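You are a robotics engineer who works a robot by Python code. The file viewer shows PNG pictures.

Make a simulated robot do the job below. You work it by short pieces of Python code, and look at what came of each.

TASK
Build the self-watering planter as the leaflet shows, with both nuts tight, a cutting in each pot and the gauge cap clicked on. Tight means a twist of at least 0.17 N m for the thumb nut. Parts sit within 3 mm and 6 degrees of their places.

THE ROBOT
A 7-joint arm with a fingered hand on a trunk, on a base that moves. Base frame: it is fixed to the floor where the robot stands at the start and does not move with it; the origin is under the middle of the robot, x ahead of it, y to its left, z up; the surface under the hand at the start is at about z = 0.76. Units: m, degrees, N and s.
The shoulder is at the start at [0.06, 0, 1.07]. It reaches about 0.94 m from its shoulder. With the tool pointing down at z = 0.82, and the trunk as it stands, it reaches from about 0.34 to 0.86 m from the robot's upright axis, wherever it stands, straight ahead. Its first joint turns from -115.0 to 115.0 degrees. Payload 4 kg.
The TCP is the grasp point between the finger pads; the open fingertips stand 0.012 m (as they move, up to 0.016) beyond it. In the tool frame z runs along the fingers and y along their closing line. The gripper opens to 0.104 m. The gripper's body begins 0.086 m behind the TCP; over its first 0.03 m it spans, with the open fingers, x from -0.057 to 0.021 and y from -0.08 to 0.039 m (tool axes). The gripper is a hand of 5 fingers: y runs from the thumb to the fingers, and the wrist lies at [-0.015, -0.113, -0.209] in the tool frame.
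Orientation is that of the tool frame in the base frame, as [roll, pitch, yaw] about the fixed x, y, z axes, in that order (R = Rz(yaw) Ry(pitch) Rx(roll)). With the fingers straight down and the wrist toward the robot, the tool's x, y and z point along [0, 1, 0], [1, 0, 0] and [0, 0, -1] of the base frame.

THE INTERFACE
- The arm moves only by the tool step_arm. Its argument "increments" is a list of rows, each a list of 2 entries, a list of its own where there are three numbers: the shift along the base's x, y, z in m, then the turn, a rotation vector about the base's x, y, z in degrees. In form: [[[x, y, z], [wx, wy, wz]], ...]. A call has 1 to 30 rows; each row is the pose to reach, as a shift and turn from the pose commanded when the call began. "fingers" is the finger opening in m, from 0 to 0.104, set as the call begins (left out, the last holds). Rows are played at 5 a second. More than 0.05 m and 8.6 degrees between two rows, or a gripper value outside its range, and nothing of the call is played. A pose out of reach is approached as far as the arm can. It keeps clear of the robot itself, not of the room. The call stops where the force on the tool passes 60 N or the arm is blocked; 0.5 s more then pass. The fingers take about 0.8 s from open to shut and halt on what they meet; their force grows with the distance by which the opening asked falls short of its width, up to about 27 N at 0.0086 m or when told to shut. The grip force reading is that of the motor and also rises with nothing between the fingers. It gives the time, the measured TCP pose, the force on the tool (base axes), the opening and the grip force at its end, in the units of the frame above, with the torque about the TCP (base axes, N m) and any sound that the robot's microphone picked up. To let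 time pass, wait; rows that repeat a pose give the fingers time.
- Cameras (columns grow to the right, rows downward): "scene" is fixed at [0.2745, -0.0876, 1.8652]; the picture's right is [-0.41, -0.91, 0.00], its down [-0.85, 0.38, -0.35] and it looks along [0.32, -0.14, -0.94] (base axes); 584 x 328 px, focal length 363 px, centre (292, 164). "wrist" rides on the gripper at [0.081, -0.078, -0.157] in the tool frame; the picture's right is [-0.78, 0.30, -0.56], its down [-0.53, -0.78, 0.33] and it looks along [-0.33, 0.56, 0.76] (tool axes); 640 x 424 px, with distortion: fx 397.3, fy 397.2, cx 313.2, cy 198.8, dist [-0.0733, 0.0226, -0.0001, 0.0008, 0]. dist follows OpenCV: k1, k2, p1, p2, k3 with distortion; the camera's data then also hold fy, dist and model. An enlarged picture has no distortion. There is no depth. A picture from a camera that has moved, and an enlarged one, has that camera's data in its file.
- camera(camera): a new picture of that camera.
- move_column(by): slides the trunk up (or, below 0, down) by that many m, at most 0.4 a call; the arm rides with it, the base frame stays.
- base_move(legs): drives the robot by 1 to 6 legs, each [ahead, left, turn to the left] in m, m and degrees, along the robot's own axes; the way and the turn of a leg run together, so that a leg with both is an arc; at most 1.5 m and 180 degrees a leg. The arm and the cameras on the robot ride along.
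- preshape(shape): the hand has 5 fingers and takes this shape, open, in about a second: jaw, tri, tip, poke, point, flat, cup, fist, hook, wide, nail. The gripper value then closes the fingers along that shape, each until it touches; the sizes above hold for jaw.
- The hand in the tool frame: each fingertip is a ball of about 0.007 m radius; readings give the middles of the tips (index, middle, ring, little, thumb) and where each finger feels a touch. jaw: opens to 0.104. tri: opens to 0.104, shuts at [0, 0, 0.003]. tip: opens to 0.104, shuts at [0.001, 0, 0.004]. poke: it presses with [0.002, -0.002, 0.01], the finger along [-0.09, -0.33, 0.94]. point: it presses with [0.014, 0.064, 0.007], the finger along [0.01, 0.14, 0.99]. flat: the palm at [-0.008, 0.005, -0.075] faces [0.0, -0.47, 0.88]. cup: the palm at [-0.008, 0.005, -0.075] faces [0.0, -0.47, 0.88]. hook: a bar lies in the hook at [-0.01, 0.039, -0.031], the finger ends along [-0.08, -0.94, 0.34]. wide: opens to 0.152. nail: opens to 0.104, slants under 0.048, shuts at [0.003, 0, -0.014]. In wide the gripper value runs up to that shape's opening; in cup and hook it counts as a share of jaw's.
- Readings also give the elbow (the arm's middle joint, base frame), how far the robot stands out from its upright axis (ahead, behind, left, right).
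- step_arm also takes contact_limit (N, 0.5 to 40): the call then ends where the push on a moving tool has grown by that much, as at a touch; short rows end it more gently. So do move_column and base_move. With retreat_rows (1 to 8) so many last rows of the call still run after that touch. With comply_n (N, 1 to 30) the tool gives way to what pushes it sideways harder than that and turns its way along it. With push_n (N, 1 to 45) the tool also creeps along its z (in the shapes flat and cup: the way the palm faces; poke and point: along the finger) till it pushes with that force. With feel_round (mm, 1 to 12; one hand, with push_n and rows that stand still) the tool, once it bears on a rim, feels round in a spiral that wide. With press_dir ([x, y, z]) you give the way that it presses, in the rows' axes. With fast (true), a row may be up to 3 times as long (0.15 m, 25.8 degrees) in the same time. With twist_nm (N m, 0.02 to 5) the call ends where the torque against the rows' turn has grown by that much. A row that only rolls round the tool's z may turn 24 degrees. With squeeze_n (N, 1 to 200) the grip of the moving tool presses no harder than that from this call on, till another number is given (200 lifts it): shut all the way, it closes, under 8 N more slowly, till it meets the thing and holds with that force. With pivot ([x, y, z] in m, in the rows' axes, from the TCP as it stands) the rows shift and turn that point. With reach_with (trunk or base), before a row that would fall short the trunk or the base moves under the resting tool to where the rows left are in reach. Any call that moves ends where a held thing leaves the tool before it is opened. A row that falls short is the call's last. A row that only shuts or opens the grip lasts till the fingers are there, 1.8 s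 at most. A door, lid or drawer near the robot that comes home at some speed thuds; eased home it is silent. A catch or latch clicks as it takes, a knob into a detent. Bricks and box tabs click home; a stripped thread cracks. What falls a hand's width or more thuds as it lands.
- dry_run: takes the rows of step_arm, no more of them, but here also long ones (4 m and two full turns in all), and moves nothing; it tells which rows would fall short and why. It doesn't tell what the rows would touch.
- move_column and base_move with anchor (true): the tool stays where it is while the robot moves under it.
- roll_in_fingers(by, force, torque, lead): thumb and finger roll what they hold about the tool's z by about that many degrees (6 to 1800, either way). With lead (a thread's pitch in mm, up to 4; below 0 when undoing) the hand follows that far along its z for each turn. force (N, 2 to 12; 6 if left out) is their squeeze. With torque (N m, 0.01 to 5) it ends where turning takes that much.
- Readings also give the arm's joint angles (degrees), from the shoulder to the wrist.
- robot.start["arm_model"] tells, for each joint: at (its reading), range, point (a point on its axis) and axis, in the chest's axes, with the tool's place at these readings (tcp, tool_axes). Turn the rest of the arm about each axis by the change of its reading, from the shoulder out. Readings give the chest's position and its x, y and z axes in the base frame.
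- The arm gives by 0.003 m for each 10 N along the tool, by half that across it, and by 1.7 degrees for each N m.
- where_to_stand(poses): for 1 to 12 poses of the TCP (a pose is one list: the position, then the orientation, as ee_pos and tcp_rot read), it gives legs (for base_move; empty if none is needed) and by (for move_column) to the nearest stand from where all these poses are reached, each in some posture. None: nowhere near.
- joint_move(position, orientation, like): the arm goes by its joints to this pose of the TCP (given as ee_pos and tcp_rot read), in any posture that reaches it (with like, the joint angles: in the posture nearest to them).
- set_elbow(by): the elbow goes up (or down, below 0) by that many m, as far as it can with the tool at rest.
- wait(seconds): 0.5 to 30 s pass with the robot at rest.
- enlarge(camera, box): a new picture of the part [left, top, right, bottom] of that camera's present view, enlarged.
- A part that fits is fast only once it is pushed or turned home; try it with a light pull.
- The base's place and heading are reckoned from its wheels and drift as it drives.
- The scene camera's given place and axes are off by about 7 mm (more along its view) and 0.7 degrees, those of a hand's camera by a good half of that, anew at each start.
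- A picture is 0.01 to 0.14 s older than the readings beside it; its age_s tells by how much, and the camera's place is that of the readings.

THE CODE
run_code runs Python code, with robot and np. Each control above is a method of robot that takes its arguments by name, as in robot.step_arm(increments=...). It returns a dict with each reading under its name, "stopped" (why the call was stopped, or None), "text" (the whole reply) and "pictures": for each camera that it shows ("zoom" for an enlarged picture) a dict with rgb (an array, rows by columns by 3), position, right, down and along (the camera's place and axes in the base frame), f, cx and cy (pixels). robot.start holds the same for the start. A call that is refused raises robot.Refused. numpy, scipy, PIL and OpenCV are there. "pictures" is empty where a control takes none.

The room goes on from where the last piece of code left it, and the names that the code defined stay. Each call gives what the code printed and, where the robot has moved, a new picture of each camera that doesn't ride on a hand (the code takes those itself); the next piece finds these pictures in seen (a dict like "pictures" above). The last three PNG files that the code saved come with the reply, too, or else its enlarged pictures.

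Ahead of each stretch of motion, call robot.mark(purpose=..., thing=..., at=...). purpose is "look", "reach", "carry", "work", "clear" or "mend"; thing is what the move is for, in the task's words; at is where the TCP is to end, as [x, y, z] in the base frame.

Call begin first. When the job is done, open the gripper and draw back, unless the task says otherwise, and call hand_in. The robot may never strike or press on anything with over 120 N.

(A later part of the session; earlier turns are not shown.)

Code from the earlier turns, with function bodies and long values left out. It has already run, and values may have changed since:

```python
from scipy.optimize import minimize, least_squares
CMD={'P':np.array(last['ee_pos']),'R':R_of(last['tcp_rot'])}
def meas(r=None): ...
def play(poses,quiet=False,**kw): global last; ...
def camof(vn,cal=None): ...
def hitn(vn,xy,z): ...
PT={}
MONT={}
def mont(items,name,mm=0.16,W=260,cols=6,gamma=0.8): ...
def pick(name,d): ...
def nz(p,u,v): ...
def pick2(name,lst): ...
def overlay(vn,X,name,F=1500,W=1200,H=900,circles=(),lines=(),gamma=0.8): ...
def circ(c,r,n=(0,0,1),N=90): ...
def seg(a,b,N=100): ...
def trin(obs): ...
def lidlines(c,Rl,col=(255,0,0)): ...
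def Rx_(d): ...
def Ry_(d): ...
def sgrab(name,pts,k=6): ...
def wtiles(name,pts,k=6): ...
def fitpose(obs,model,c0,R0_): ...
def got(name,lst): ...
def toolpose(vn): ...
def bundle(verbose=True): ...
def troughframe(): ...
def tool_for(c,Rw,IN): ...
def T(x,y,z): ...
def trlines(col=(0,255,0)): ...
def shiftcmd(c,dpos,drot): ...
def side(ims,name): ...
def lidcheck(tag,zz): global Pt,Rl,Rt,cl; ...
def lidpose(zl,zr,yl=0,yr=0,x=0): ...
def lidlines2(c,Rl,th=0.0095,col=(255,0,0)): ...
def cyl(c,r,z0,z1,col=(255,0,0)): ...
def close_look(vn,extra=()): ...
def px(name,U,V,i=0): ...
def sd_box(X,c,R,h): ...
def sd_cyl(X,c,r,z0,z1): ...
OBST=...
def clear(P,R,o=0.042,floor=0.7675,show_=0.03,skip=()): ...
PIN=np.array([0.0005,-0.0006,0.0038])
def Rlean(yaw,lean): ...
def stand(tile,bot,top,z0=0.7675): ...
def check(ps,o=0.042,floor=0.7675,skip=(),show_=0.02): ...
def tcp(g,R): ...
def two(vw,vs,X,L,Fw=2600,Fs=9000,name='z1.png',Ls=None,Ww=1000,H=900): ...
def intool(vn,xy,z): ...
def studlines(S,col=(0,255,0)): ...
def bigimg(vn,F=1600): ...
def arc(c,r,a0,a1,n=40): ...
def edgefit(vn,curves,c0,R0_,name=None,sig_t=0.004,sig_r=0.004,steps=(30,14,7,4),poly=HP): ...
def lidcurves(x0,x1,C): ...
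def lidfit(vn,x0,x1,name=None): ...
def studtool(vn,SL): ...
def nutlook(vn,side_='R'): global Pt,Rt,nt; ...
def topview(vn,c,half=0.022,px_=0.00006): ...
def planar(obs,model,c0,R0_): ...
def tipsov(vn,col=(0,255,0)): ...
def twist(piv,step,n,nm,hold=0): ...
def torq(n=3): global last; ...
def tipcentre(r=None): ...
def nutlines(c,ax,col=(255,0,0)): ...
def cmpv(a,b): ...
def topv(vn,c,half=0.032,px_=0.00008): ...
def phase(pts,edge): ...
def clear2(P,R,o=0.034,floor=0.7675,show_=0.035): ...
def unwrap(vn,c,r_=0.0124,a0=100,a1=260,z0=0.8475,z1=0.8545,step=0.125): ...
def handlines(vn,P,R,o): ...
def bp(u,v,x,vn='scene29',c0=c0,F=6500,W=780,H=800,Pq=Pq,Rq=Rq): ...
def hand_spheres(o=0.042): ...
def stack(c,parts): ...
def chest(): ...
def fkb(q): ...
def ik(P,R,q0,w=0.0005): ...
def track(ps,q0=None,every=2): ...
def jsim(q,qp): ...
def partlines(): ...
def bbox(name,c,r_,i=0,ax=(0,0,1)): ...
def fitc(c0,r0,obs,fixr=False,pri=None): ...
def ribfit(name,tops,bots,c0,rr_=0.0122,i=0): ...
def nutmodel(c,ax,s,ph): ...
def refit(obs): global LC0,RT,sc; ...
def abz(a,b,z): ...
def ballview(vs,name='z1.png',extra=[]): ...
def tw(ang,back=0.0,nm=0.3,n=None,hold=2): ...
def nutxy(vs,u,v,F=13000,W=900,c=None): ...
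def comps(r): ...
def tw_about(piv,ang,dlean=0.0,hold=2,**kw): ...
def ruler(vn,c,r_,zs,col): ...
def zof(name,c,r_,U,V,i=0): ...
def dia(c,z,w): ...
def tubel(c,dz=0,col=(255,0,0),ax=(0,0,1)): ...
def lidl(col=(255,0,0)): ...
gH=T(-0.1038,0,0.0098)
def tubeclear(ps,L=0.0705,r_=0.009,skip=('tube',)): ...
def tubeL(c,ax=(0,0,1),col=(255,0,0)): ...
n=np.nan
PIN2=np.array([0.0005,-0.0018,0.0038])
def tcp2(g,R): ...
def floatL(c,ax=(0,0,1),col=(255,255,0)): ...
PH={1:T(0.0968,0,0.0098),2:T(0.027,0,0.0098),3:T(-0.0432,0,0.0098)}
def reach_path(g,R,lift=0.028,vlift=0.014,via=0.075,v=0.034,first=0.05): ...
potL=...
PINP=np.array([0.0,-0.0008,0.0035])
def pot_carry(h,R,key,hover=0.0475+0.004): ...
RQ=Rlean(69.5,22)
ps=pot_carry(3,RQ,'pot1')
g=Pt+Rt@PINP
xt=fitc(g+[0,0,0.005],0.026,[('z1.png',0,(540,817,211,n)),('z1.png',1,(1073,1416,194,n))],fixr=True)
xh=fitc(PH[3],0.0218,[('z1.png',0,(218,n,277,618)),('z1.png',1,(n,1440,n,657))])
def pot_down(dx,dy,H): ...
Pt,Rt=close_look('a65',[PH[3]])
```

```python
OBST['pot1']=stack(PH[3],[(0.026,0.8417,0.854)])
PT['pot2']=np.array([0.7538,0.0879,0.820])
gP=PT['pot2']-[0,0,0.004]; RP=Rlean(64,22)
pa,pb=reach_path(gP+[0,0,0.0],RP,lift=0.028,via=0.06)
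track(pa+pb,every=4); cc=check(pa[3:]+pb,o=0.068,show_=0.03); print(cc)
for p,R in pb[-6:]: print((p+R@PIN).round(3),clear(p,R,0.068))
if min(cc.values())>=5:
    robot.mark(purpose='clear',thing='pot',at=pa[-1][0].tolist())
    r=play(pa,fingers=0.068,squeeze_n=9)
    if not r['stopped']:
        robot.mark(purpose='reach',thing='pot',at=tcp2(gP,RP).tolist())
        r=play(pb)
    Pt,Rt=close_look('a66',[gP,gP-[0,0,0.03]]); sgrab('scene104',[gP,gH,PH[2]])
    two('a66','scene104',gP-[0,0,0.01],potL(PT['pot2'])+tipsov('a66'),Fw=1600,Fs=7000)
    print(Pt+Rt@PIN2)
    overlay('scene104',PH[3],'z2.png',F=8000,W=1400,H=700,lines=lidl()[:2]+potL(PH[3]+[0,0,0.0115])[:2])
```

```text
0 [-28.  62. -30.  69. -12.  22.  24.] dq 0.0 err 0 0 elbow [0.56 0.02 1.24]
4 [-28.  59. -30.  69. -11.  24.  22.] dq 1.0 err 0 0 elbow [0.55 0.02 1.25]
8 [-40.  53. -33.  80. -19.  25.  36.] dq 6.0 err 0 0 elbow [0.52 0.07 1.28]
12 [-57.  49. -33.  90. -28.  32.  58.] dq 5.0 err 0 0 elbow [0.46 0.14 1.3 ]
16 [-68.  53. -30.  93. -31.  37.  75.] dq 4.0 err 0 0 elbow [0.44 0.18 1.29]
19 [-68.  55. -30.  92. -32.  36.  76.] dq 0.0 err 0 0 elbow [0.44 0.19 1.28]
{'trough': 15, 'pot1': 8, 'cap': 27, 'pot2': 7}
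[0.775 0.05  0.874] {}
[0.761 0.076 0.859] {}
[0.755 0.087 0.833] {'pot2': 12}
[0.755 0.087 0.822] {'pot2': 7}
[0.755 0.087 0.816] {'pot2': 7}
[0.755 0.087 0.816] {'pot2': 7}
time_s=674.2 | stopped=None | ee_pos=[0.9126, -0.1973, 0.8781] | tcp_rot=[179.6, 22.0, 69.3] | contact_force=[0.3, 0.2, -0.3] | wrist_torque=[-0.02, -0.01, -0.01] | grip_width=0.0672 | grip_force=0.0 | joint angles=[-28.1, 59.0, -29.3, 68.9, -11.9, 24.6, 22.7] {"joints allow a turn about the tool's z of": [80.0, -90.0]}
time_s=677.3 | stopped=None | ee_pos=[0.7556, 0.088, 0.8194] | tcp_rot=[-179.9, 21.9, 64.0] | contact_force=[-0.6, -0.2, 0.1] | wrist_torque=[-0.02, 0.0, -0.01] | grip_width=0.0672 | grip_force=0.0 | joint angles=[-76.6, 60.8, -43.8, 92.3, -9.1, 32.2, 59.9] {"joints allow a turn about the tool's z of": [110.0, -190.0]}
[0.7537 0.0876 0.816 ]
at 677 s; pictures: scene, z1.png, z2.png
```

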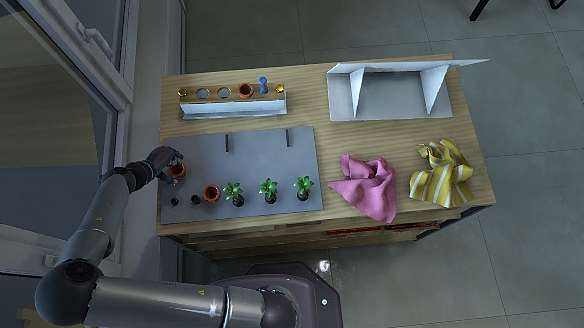

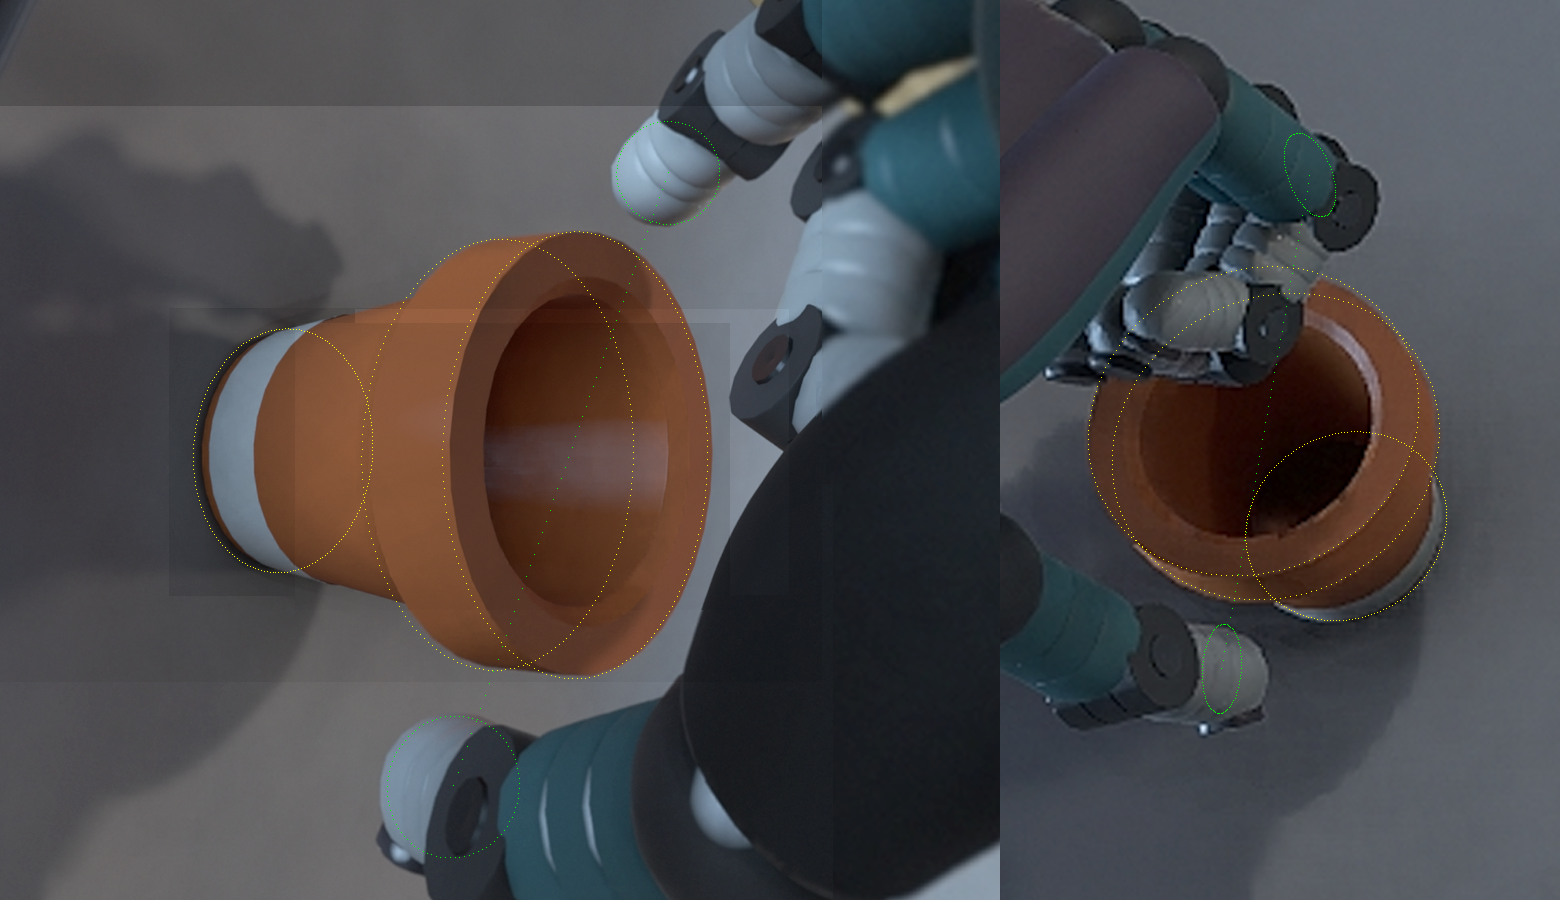

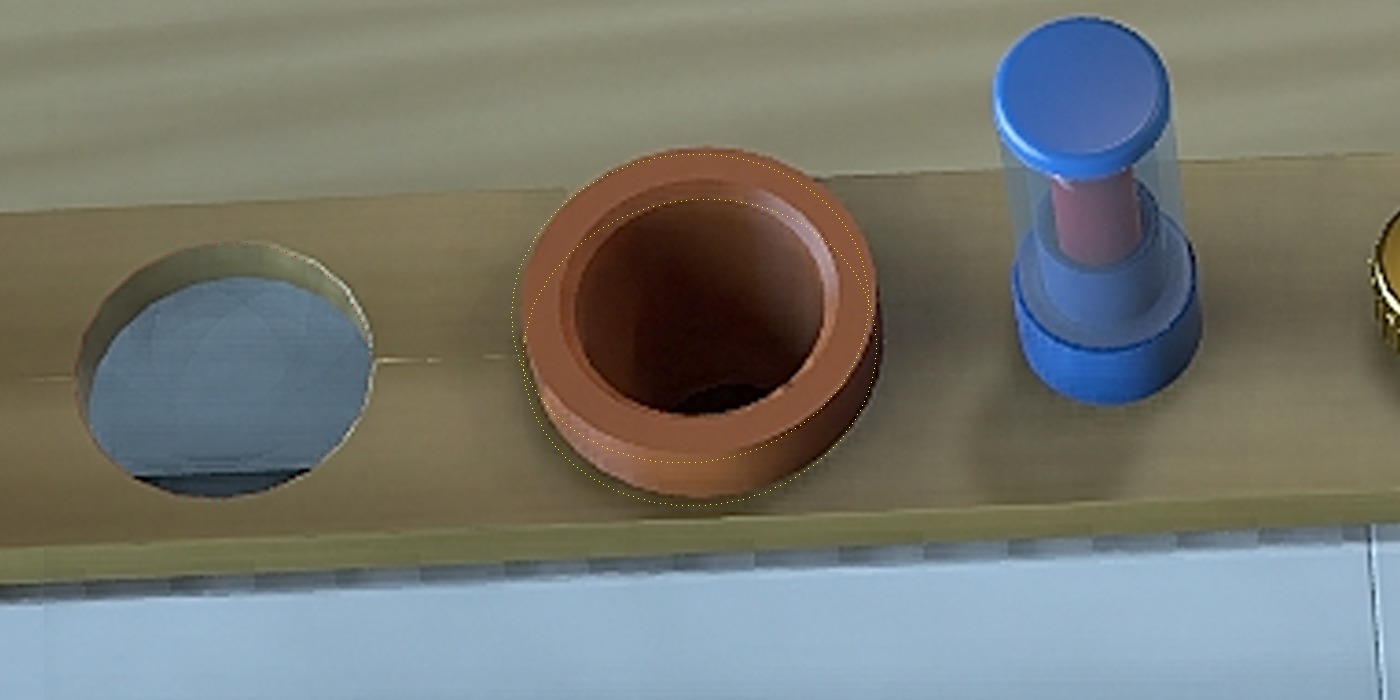

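```python
r=play([(CMD['P'],CMD['R'])]*2,fingers=0,squeeze_n=9)
print(r['fingertips'])
Pt,Rt=close_look('a67',[gP,gP-[0,0,0.03]]); sgrab('scene105',[gP])
two('a67','scene105',gP-[0,0,0.01],potL(PT['pot2'])+tipsov('a67'),Fw=1600,Fs=7000)
print(Pt+Rt@PIN2)
ps=pot_carry(2,RQ,'pot2')
```

```text
time_s=679.0 | stopped=None | ee_pos=[0.7553, 0.0882, 0.8196] | tcp_rot=[-179.9, 21.9, 64.0] | contact_force=[-0.2, 0.1, 0.2] | wrist_torque=[0.01, 0.0, 0.01] | grip_width=0.0461 | grip_force=9.1 | joint angles=[-76.6, 60.8, -43.8, 92.3, -9.1, 32.3, 59.9] {'mean force': [-0.1, 0.18, -0.08], 'touch': [[0.0002, 0.0252, 0.0038], None, None, None, [-0.0002, -0.0256, 0.003]], "joints allow a turn about the tool's z of": [110.0, -190.0]}
[[0.0011, 0.0291, 0.0035], [-0.008, -0.0029, -0.0533], [-0.0248, -0.0067, -0.0606], [-0.0365, -0.0081, -0.0661], [0.0003, -0.0319, 0.0025]]
[0.7535 0.0878 0.8162]
0 [-76.  60. -44.  92.  -9.  33.  59.] dq 1.0 err 0 0 elbow [0.42 0.23 1.25]
5 [-71.  52. -47.  90.  -8.  36.  46.] dq 4.0 err 0 0 elbow [0.42 0.19 1.29]
10 [-54.  56. -46.  78.   1.  32.  27.] dq 4.0 err 0 0 elbow [0.49 0.14 1.27]
15 [-39.  64. -43.  62.   9.  33.  15.] dq 1.0 err 0 0 elbow [0.55 0.08 1.23]
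16 [-39.  64. -43.  62.   9.  33.  15.] dq 0.0 err 0 0 elbow [0.55 0.08 1.23]
17 {} {'trough': 23} {'trough': 2}
[0.755 0.087 0.822] [0.755 0.087 0.829] [0.756 0.085 0.854] [0.766 0.074 0.873] [0.778 0.059 0.891] [0.79  0.044 0.905] [0.806 0.025 0.909] [0.822 0.005 0.91 ] [ 0.838 -0.014  0.911] [ 0.854 -0.034  0.912] [ 0.871 -0.054  0.913] [ 0.887 -0.074  0.914] [ 0.903 -0.094  0.915] [ 0.919 -0.113  0.912] [ 0.933 -0.13   0.903] [ 0.935 -0.132  0.893] [ 0.935 -0.132  0.893]
at 679 s; pictures: scene, z1.png
```

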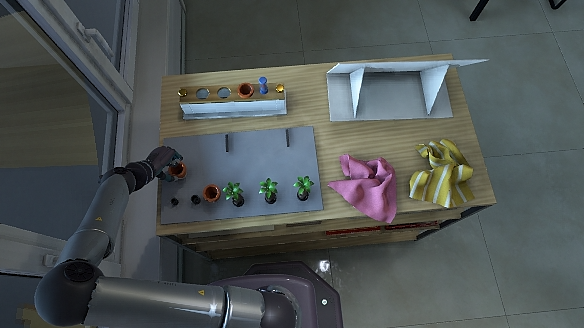

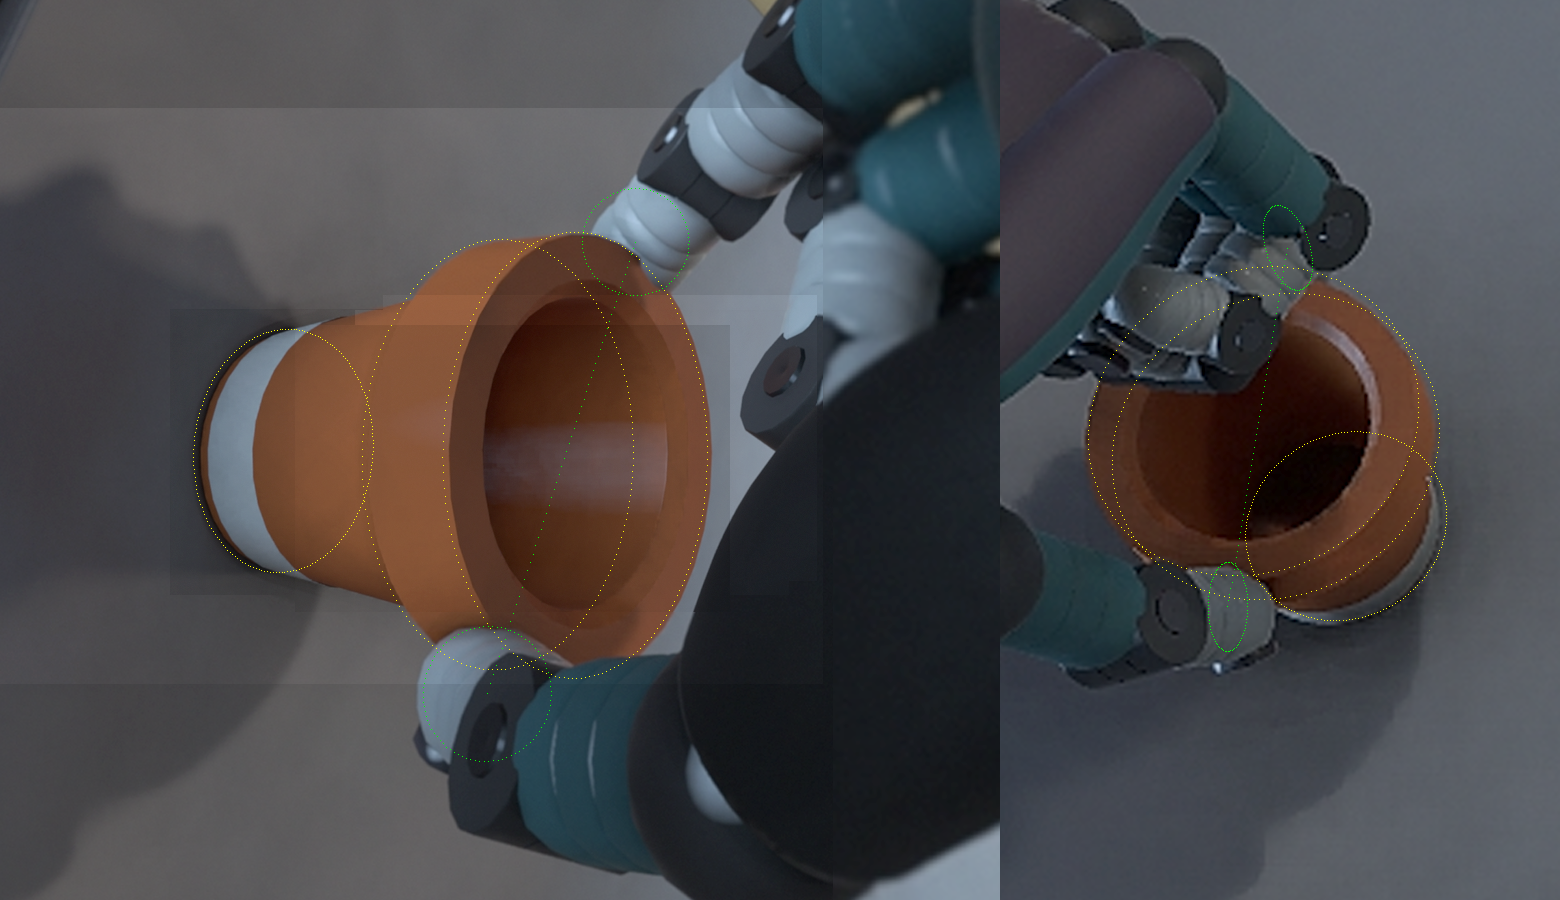

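```python
robot.mark(purpose='carry',thing='pot',at=(PH[2]+[0,0,0.006]-RQ@PINP).tolist())
r=play(ps)
Pt,Rt=close_look('a68',[PH[2],PH[2]+[0,0,0.03]]); sgrab('scene106',[PH[2]+[0,0,0.02]])
g=Pt+Rt@PINP; print(g)
two('a68','scene106',PH[2]+[0,0,0.025],potL(g+[0,0,0.005])+lidl(),Fw=1700,Fs=7500)
```

```text
time_s=682.7 | stopped=None | ee_pos=[0.9357, -0.1307, 0.8962] | tcp_rot=[180.0, 22.3, 69.3] | contact_force=[0.2, 0.4, -0.2] | wrist_torque=[0.0, -0.03, 0.01] | grip_width=0.0458 | grip_force=8.9 | joint angles=[-34.8, 60.6, -32.2, 62.7, -9.1, 33.1, 25.4] {'touch': [[-0.0002, 0.0247, 0.0038], None, None, None, [-0.0011, -0.0258, 0.003]], "joints allow a turn about the tool's z of": [70.0, -80.0]}
[ 0.9354 -0.1312  0.8933]
at 683 s; pictures: scene, z1.png
```

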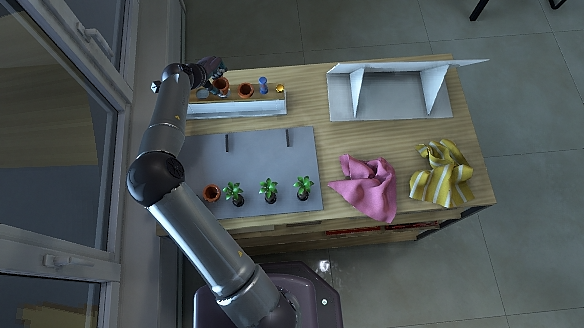

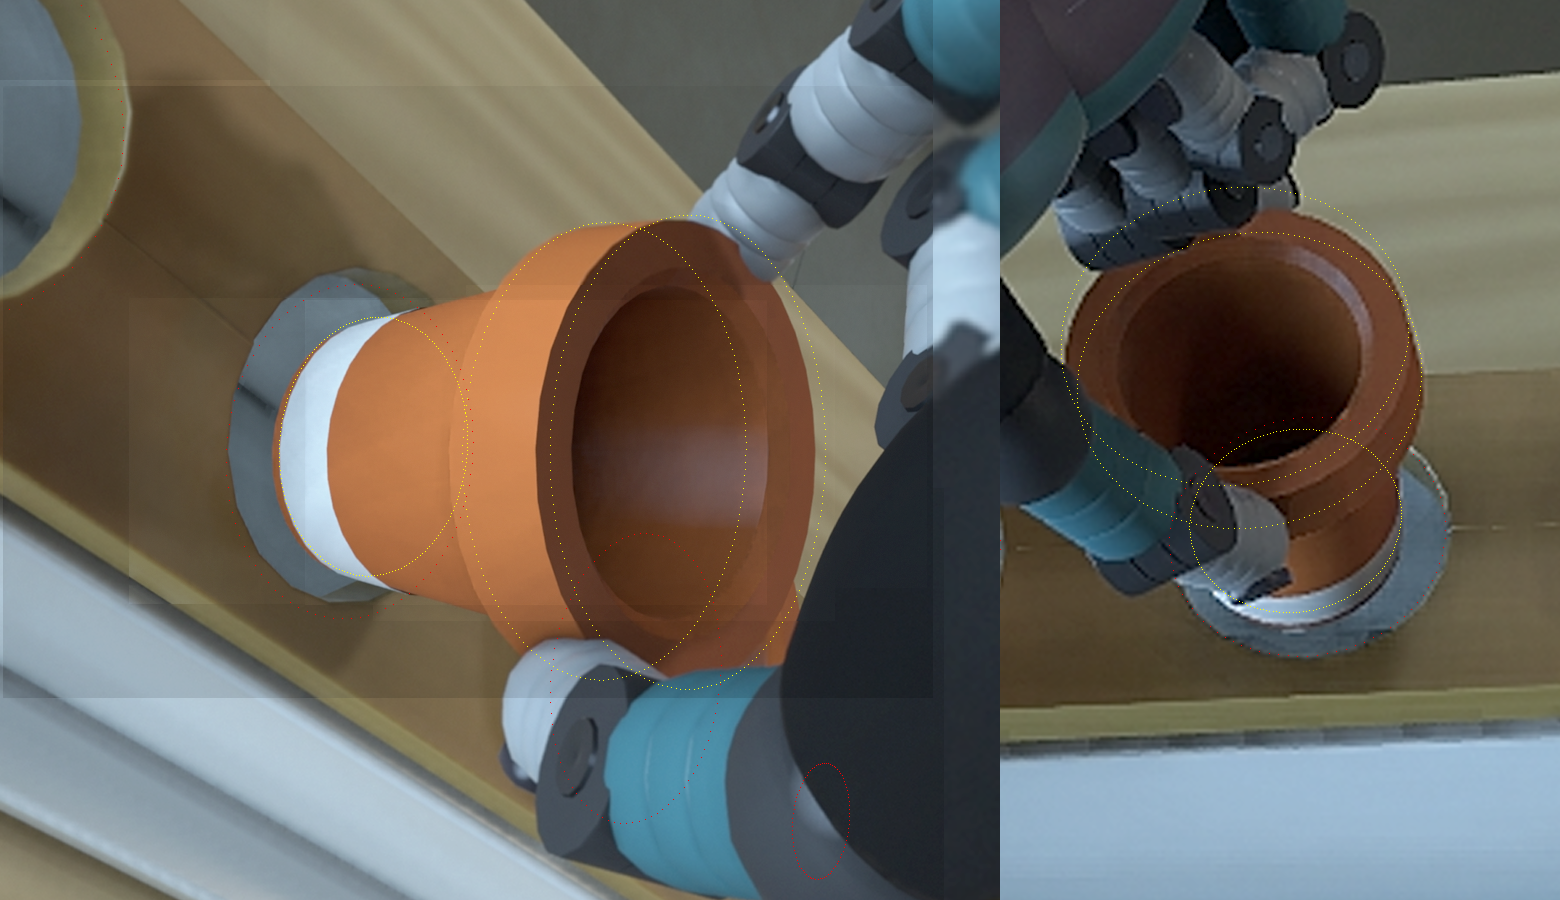

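```python
def jfit(name,known,unk,pri=1.5):
    """known: [(centre,r,wrist bbox)], unk: (centre0,r,wrist bbox,scene bbox); the wrist view may be shifted"""
    def res(c,r_,i,b):
        vn=MONT[name][i][0]; s_=np.linalg.norm(camof(vn)[0]-c)/MONT[name][i][3]*1000
        return list(np.nan_to_num((bbox(name,c,r_,i)-np.array(b,float))*s_))
    def f(x):
        t=x[3:6]; out=[]
        for c,r_,b in known: out+=res(np.array(c)+t,r_,0,b)
        out+=res(x[:3]+t,unk[1],0,unk[2])+res(x[:3],unk[1],1,unk[3])
        return out+list(t*1000/pri*0.3)
    s=least_squares(f,np.r_[unk[0],0,0,0],x_scale=0.001); print(s.x[:3].round(4),'wrist shift',(s.x[3:]*1000).round(1),'res',np.round(s.fun,1)); return s.x[:3]
xt=jfit('z1.png',[(PH[2],0.022,(229,n,267,602))],(g+[0,0,0.005],0.026,(536,815,220,n),(1066,1412,208,n)))
print((xt-PH[2])*1000)
```

```text
[ 0.9326 -0.1305  0.8972] wrist shift [ 2.4 -0.5 -0.4] res [-0.   0.  -0.2  0.2  0.1 -0.1 -0.   0.  -0.1  0.1  0.   0.   0.5 -0.1 -0.1]
[-2.4453  1.6551 55.5003]
at 683 s; pictures: none, as the robot has not moved
```

```python
r=pot_down(0.0021,-0.0013,0.0435)
Pt,Rt=close_look('a69',[PH[2]]); sgrab('scene107',[PH[2]])
two('a69','scene107',PH[2]+[0,0,0.005],potL(PH[2]+[0,0,0.0115])[:2],Fw=1700,Fs=7500)
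```

```text
time_s=685.8 | stopped=stopped in row 13: the force on the tool changed by as much as was asked; the commanded pose now lies on the row's line, as far along as the tool got | ee_pos=[0.9376, -0.133, 0.8527] | tcp_rot=[179.9, 22.3, 69.3] | contact_force=[0.1, -0.1, 0.2] | wrist_torque=[-0.04, -0.05, 0.0] | grip_width=0.0458 | grip_force=9.3 | joint angles=[-34.6, 65.5, -32.5, 61.9, -8.9, 29.9, 27.9] {'touch': [[-0.0004, 0.0242, 0.0038], None, None, None, [-0.0017, -0.0254, 0.0028]], "joints allow a turn about the tool's z of": [60.0, -80.0], 'stopped in row 13': "the force on the tool changed by as much as was asked; the commanded pose now lies on the row's line, as far along as the tool got"}
went 0.04349999999999998
at 686 s; pictures: scene, z1.png
```

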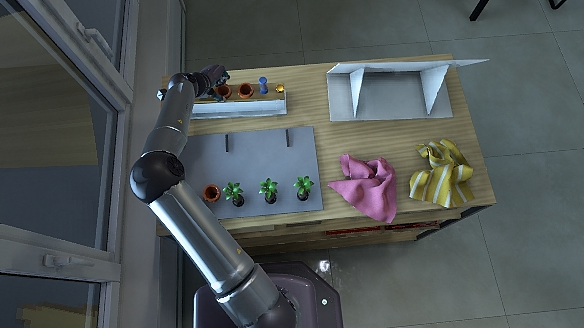

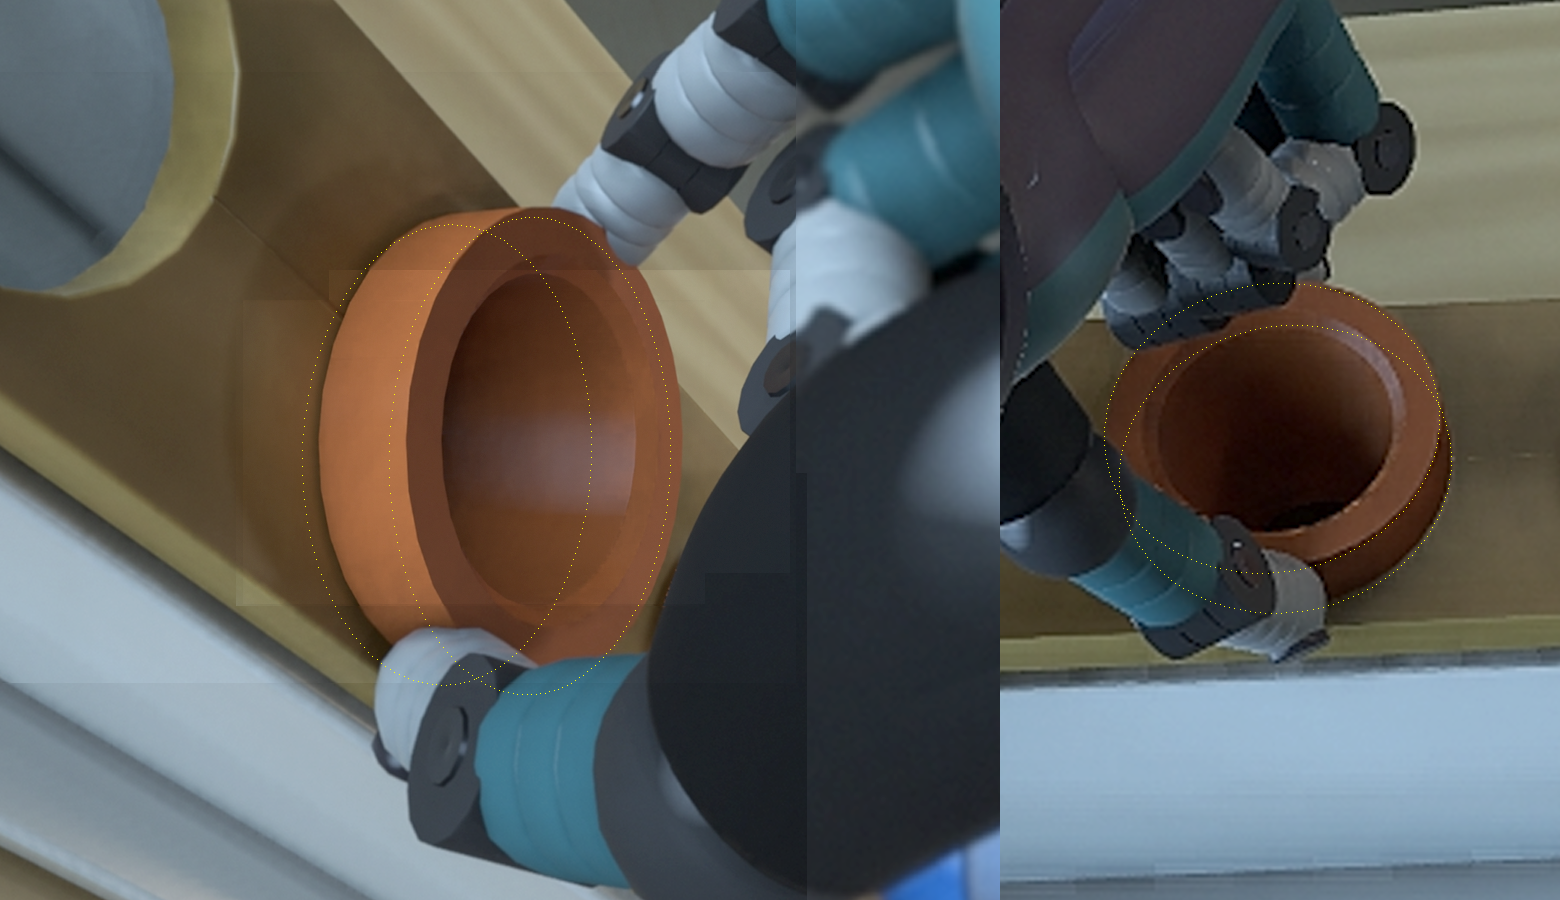

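```python
OBST['pot2']=stack(PH[2],[(0.026,0.8417,0.854)])
PT['pot3']=np.array([0.6408,0.0162,0.820])
gP=PT['pot3']-[0,0,0.004]; RP=Rlean(60,22)
pa,pb=reach_path(gP+[0,0,0.0],RP,lift=0.028,via=0.075)
track(pa+pb,every=4); cc=check(pa[3:]+pb,o=0.068,show_=0.03); print(cc)
for p,R in pb[-6:]: print((p+R@PIN).round(3),clear(p,R,0.068))
if min(cc.values())>=5:
    robot.mark(purpose='clear',thing='pot',at=pa[-1][0].tolist())
    r=play(pa,fingers=0.068,squeeze_n=9)
    if not r['stopped']:
        robot.mark(purpose='reach',thing='pot',at=tcp2(gP,RP).tolist())
        r=play(pb)
    Pt,Rt=close_look('a70',[gP,gP-[0,0,0.03],PT['c1'],PT['c1']-[0,0,0.045],PT['c1']-[0,0,0.09]]); sgrab('scene108',[gP,PH[3],PH[2],PT['c1'],PT['c2'],PT['c3']])
    two('a70','scene108',gP-[0,0,0.01],potL(PT['pot3'])+tipsov('a70'),Fw=1600,Fs=7000)
    print(Pt+Rt@PIN2)
    overlay('scene108',PH[2],'z2.png',F=7000,W=1400,H=600,lines=lidl()[:1]+potL(PH[3]+[0,0,0.0115])[:2]+potL(PH[2]+[0,0,0.0115])[:2])
```

```text
0 [-35.  66. -32.  62.  -9.  30.  28.] dq 0.0 err 0 0 elbow [0.56 0.06 1.22]
4 [-35.  63. -33.  62.  -8.  32.  26.] dq 1.0 err 0 0 elbow [0.56 0.06 1.23]
8 [-45.  54. -36.  80. -15.  28.  37.] dq 7.0 err 0 0 elbow [0.51 0.1  1.28]
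12 [-62.  44. -40. 102. -28.  27.  59.] dq 6.0 err 0 0 elbow [0.43 0.14 1.33]
16 [-77.  41. -40. 117. -37.  28.  82.] dq 6.0 err 0 0 elbow [0.38 0.17 1.34]
20 [-77.  48. -39. 118. -39.  23.  90.] dq 0.0 err 0 0 elbow [0.39 0.2  1.31]
{'trough': 16, 'pot2': 9, 'c1': 19, 'pot3': 7}
[0.67  0.001 0.882] {}
[0.651 0.011 0.86 ] {}
[0.642 0.016 0.832] {'c1': 20, 'pot3': 11}
[0.642 0.016 0.821] {'c1': 19, 'pot3': 7}
[0.642 0.016 0.816] {'c1': 19, 'pot3': 7}
[0.642 0.016 0.816] {'c1': 19, 'pot3': 7}
time_s=688.0 | stopped=None | ee_pos=[0.9391, -0.1323, 0.8798] | tcp_rot=[180.0, 22.3, 69.3] | contact_force=[0.3, 0.6, 0.0] | wrist_torque=[-0.01, 0.0, -0.01] | grip_width=0.0689 | grip_force=0.2 | joint angles=[-34.5, 62.7, -32.1, 61.7, -9.0, 32.1, 26.2] {"joints allow a turn about the tool's z of": [60.0, -80.0]}
time_s=691.3 | stopped=None | ee_pos=[0.6441, 0.0179, 0.8201] | tcp_rot=[-180.0, 21.8, 59.9] | contact_force=[0.3, -0.4, -0.2] | wrist_torque=[0.0, 0.01, 0.02] | grip_width=0.0689 | grip_force=0.1 | joint angles=[-86.6, 55.7, -50.7, 117.5, -7.2, 19.3, 62.8] {"joints allow a turn about the tool's z of": [160.0, -260.0]}
[0.6408 0.0162 0.8155]
at 691 s; pictures: scene, z1.png, z2.png
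```

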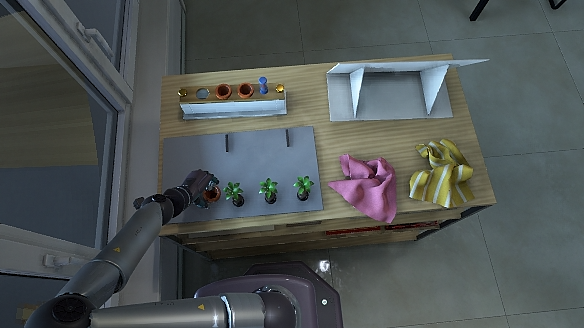

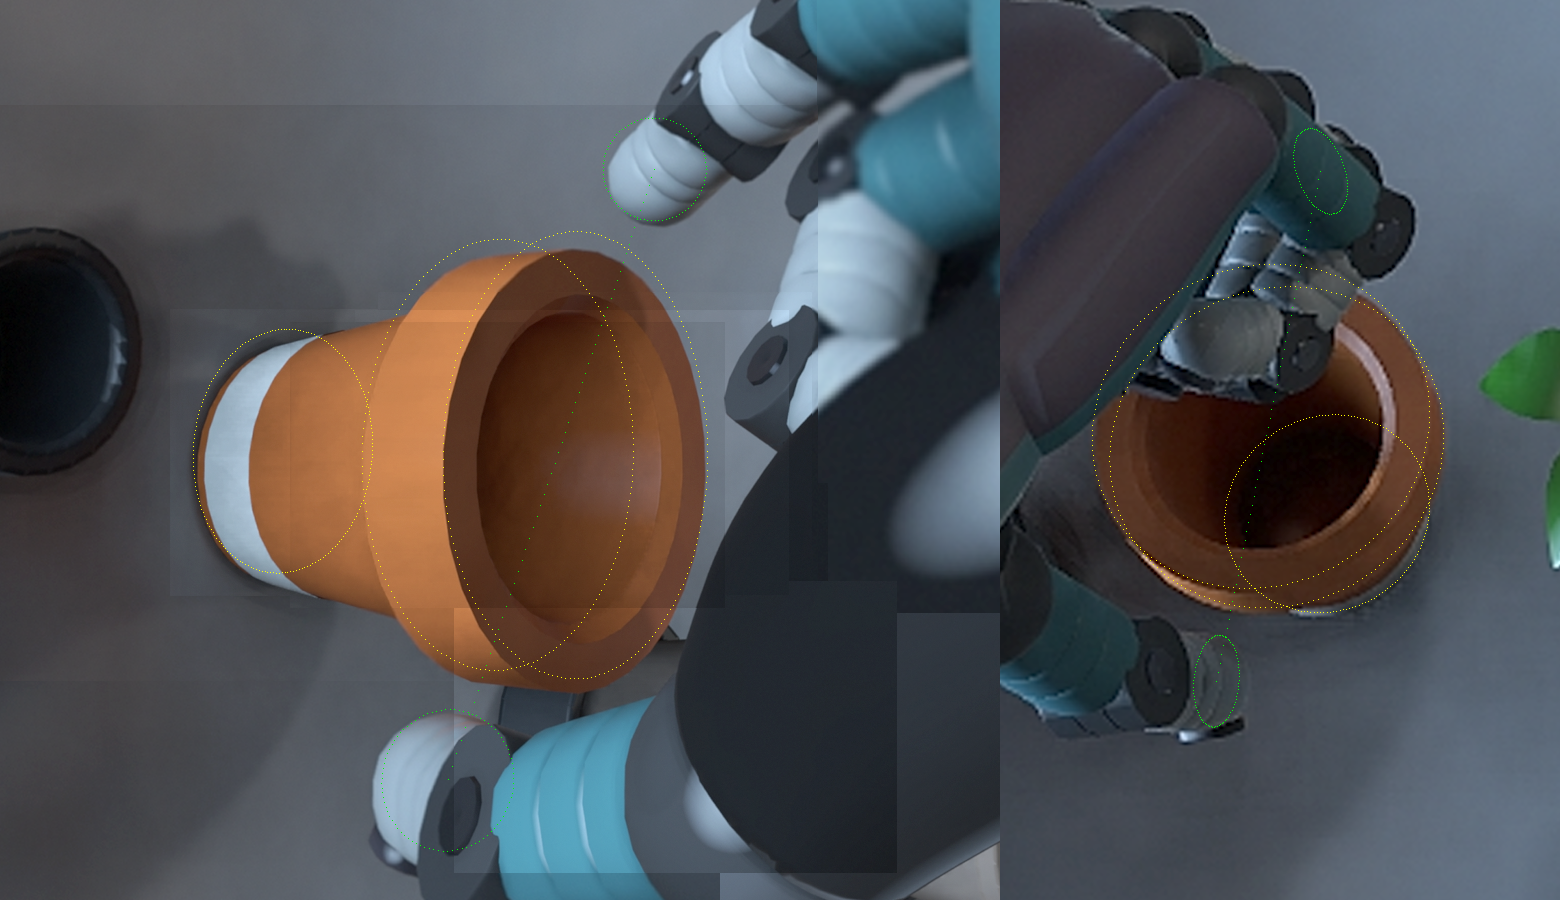

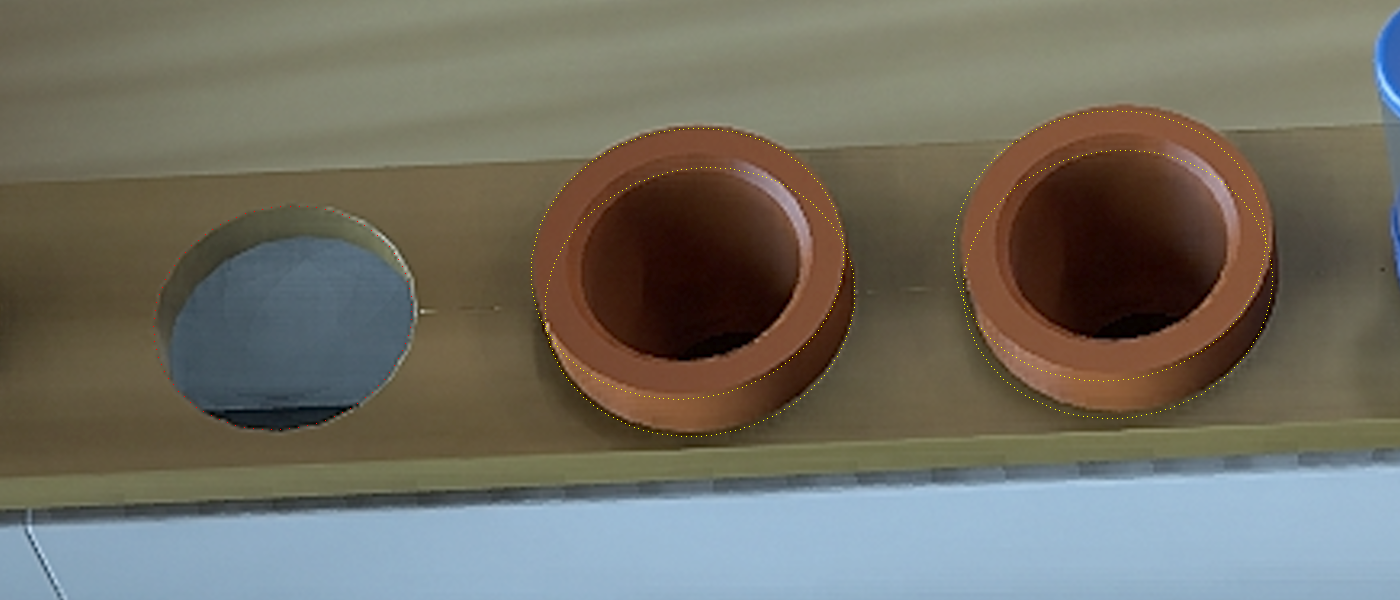

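```python
P1=CMD['P']-RP[:,1]*0.002
r=play([(P1,RP)],quiet=True)
r=play([(P1,RP)]*2,fingers=0,squeeze_n=9)
print(r['fingertips'])
Pt,Rt=close_look('a71',[gP,gP-[0,0,0.03]]); sgrab('scene109',[gP])
two('a71','scene109',gP-[0,0,0.01],potL(PT['pot3'])+tipsov('a71'),Fw=1600,Fs=7000)
print(Pt+Rt@PIN2)
ps=pot_carry(1,RQ,'pot3')
```

```text
time_s=694.0 | stopped=None | ee_pos=[0.6423, 0.0184, 0.8198] | tcp_rot=[179.9, 21.8, 59.7] | contact_force=[0.7, -0.1, 0.7] | wrist_torque=[0.02, 0.01, 0.01] | grip_width=0.0441 | grip_force=8.6 | joint angles=[-86.9, 55.7, -50.7, 117.7, -7.1, 19.2, 63.0] {'mean force': [0.13, -0.08, -0.08], 'touch': [[0.0003, 0.0253, 0.0047], None, None, None, [0.0, -0.0261, 0.0022]], "joints allow a turn about the tool's z of": [160.0, -260.0]}
[[0.0004, 0.0284, 0.0035], [-0.0076, -0.0035, -0.0561], [-0.0253, -0.0068, -0.0628], [-0.0371, -0.0061, -0.0696], [-0.0001, -0.0313, 0.0027]]
[0.6405 0.0173 0.8154]
0 [-87.  55. -51. 118.  -8.  20.  63.] dq 1.0 err 0 0 elbow [0.36 0.24 1.28]
5 [-82.  45. -56. 110.  -9.  29.  49.] dq 4.0 err 0 0 elbow [0.37 0.2  1.32]
10 [-62.  54. -50.  86.   2.  31.  30.] dq 5.0 err 0 0 elbow [0.46 0.17 1.28]
15 [-44.  68. -47.  54.  10.  41.  20.] dq 7.0 err 0 0 elbow [0.55 0.11 1.21]
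17 [-43.  69. -46.  53.  11.  41.  20.] dq 0.0 err 0 0 elbow [0.55 0.11 1.2 ]
18 {'c1': 19} {'trough': 23} {'trough': 2, 'c1': 26, 'pot2': 27, 'hT': 21}
[0.64  0.016 0.822] [0.64  0.016 0.83 ] [0.643 0.016 0.855] [0.659 0.011 0.875] [0.678 0.006 0.894] [0.699 0.001 0.907] [ 0.725 -0.006  0.909] [ 0.751 -0.013  0.91 ] [ 0.777 -0.019  0.911] [ 0.803 -0.026  0.912] [ 0.829 -0.033  0.912] [ 0.855 -0.04   0.913] [ 0.882 -0.047  0.914] [ 0.908 -0.053  0.915] [ 0.934 -0.06   0.912] [ 0.956 -0.066  0.904] [ 0.959 -0.067  0.893] [ 0.959 -0.067  0.893]
at 694 s; pictures: scene, z1.png
```

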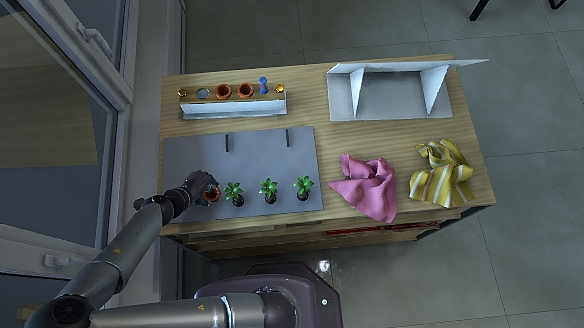

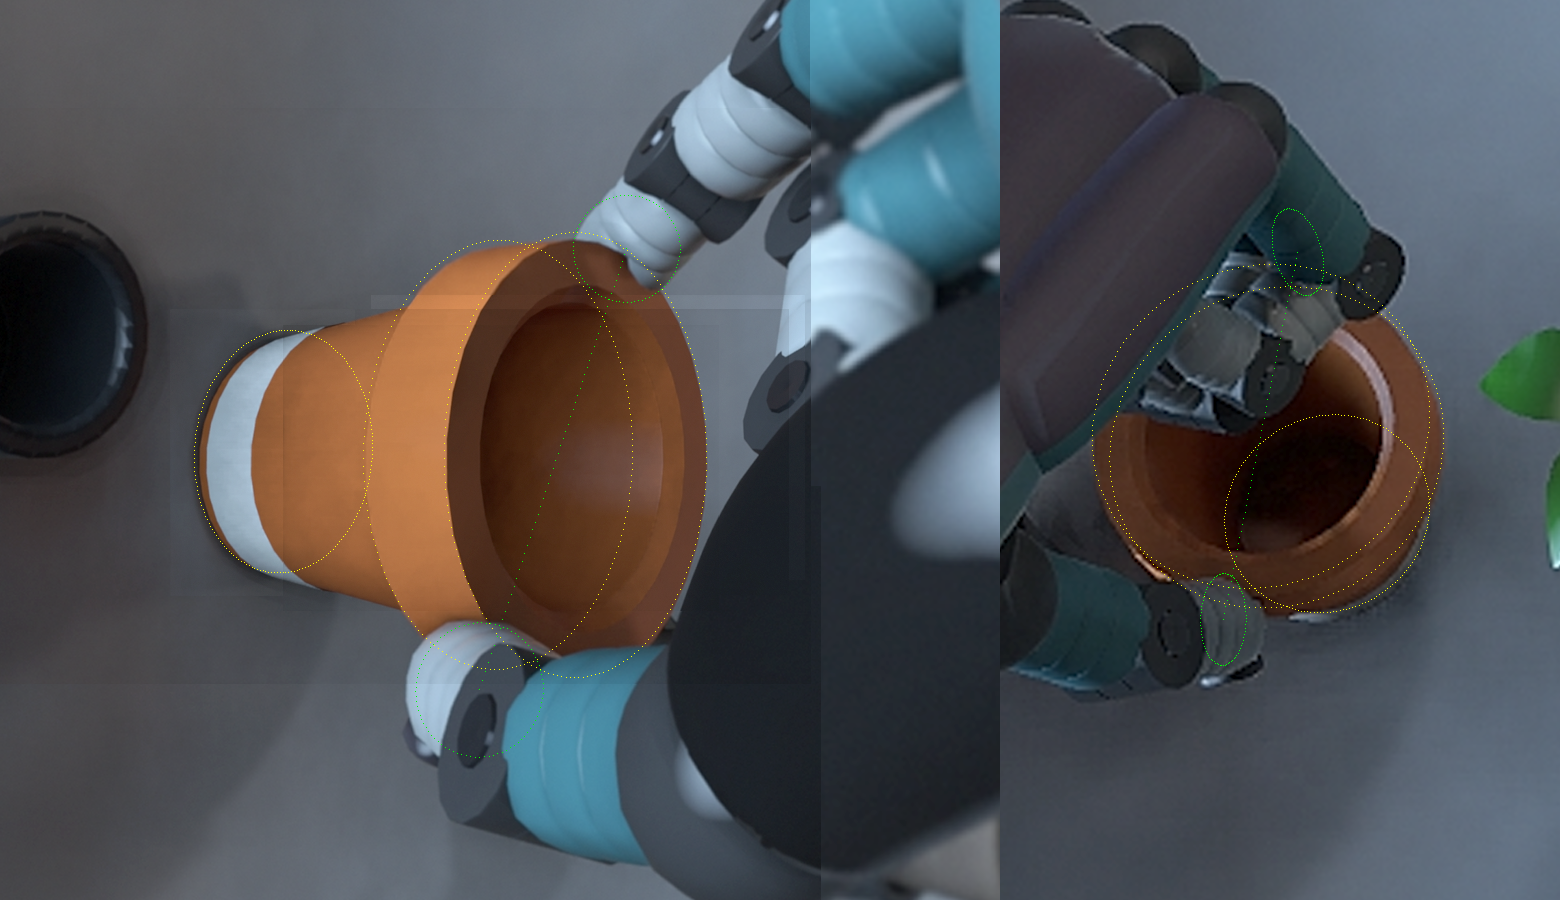

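```python
ps=[(p+np.array([0.0012,-0.0012,0])*min(1,max(0,(i-3)/8)),R) for i,(p,R) in enumerate(ps)]
robot.mark(purpose='carry',thing='pot',at=(PH[1]+[0,0,0.006]-RQ@PINP).tolist())
r=play(ps)
Pt,Rt=close_look('a72',[PH[1],PH[1]+[0,0,0.03]]); sgrab('scene110',[PH[1]+[0,0,0.02],PT['c1'],PT['c2'],PT['c3']])
g=Pt+Rt@PINP; print(g)
two('a72','scene110',PH[1]+[0,0,0.025],potL(g+[0,0,0.005])+lidl(),Fw=1700,Fs=7500)
```

```text
time_s=698.0 | stopped=None | ee_pos=[0.9632, -0.0652, 0.8972] | tcp_rot=[179.9, 21.8, 69.3] | contact_force=[0.1, 0.3, 0.1] | wrist_torque=[0.03, 0.01, -0.01] | grip_width=0.0441 | grip_force=9.4 | joint angles=[-38.9, 65.8, -34.1, 52.5, -6.4, 41.1, 28.7] {'touch': [[-0.0002, 0.0254, 0.004], None, None, None, [0.0008, -0.0251, 0.0034]], "joints allow a turn about the tool's z of": [50.0, -70.0]}
[ 0.9625 -0.0663  0.8941]
at 698 s; pictures: scene, z1.png
```

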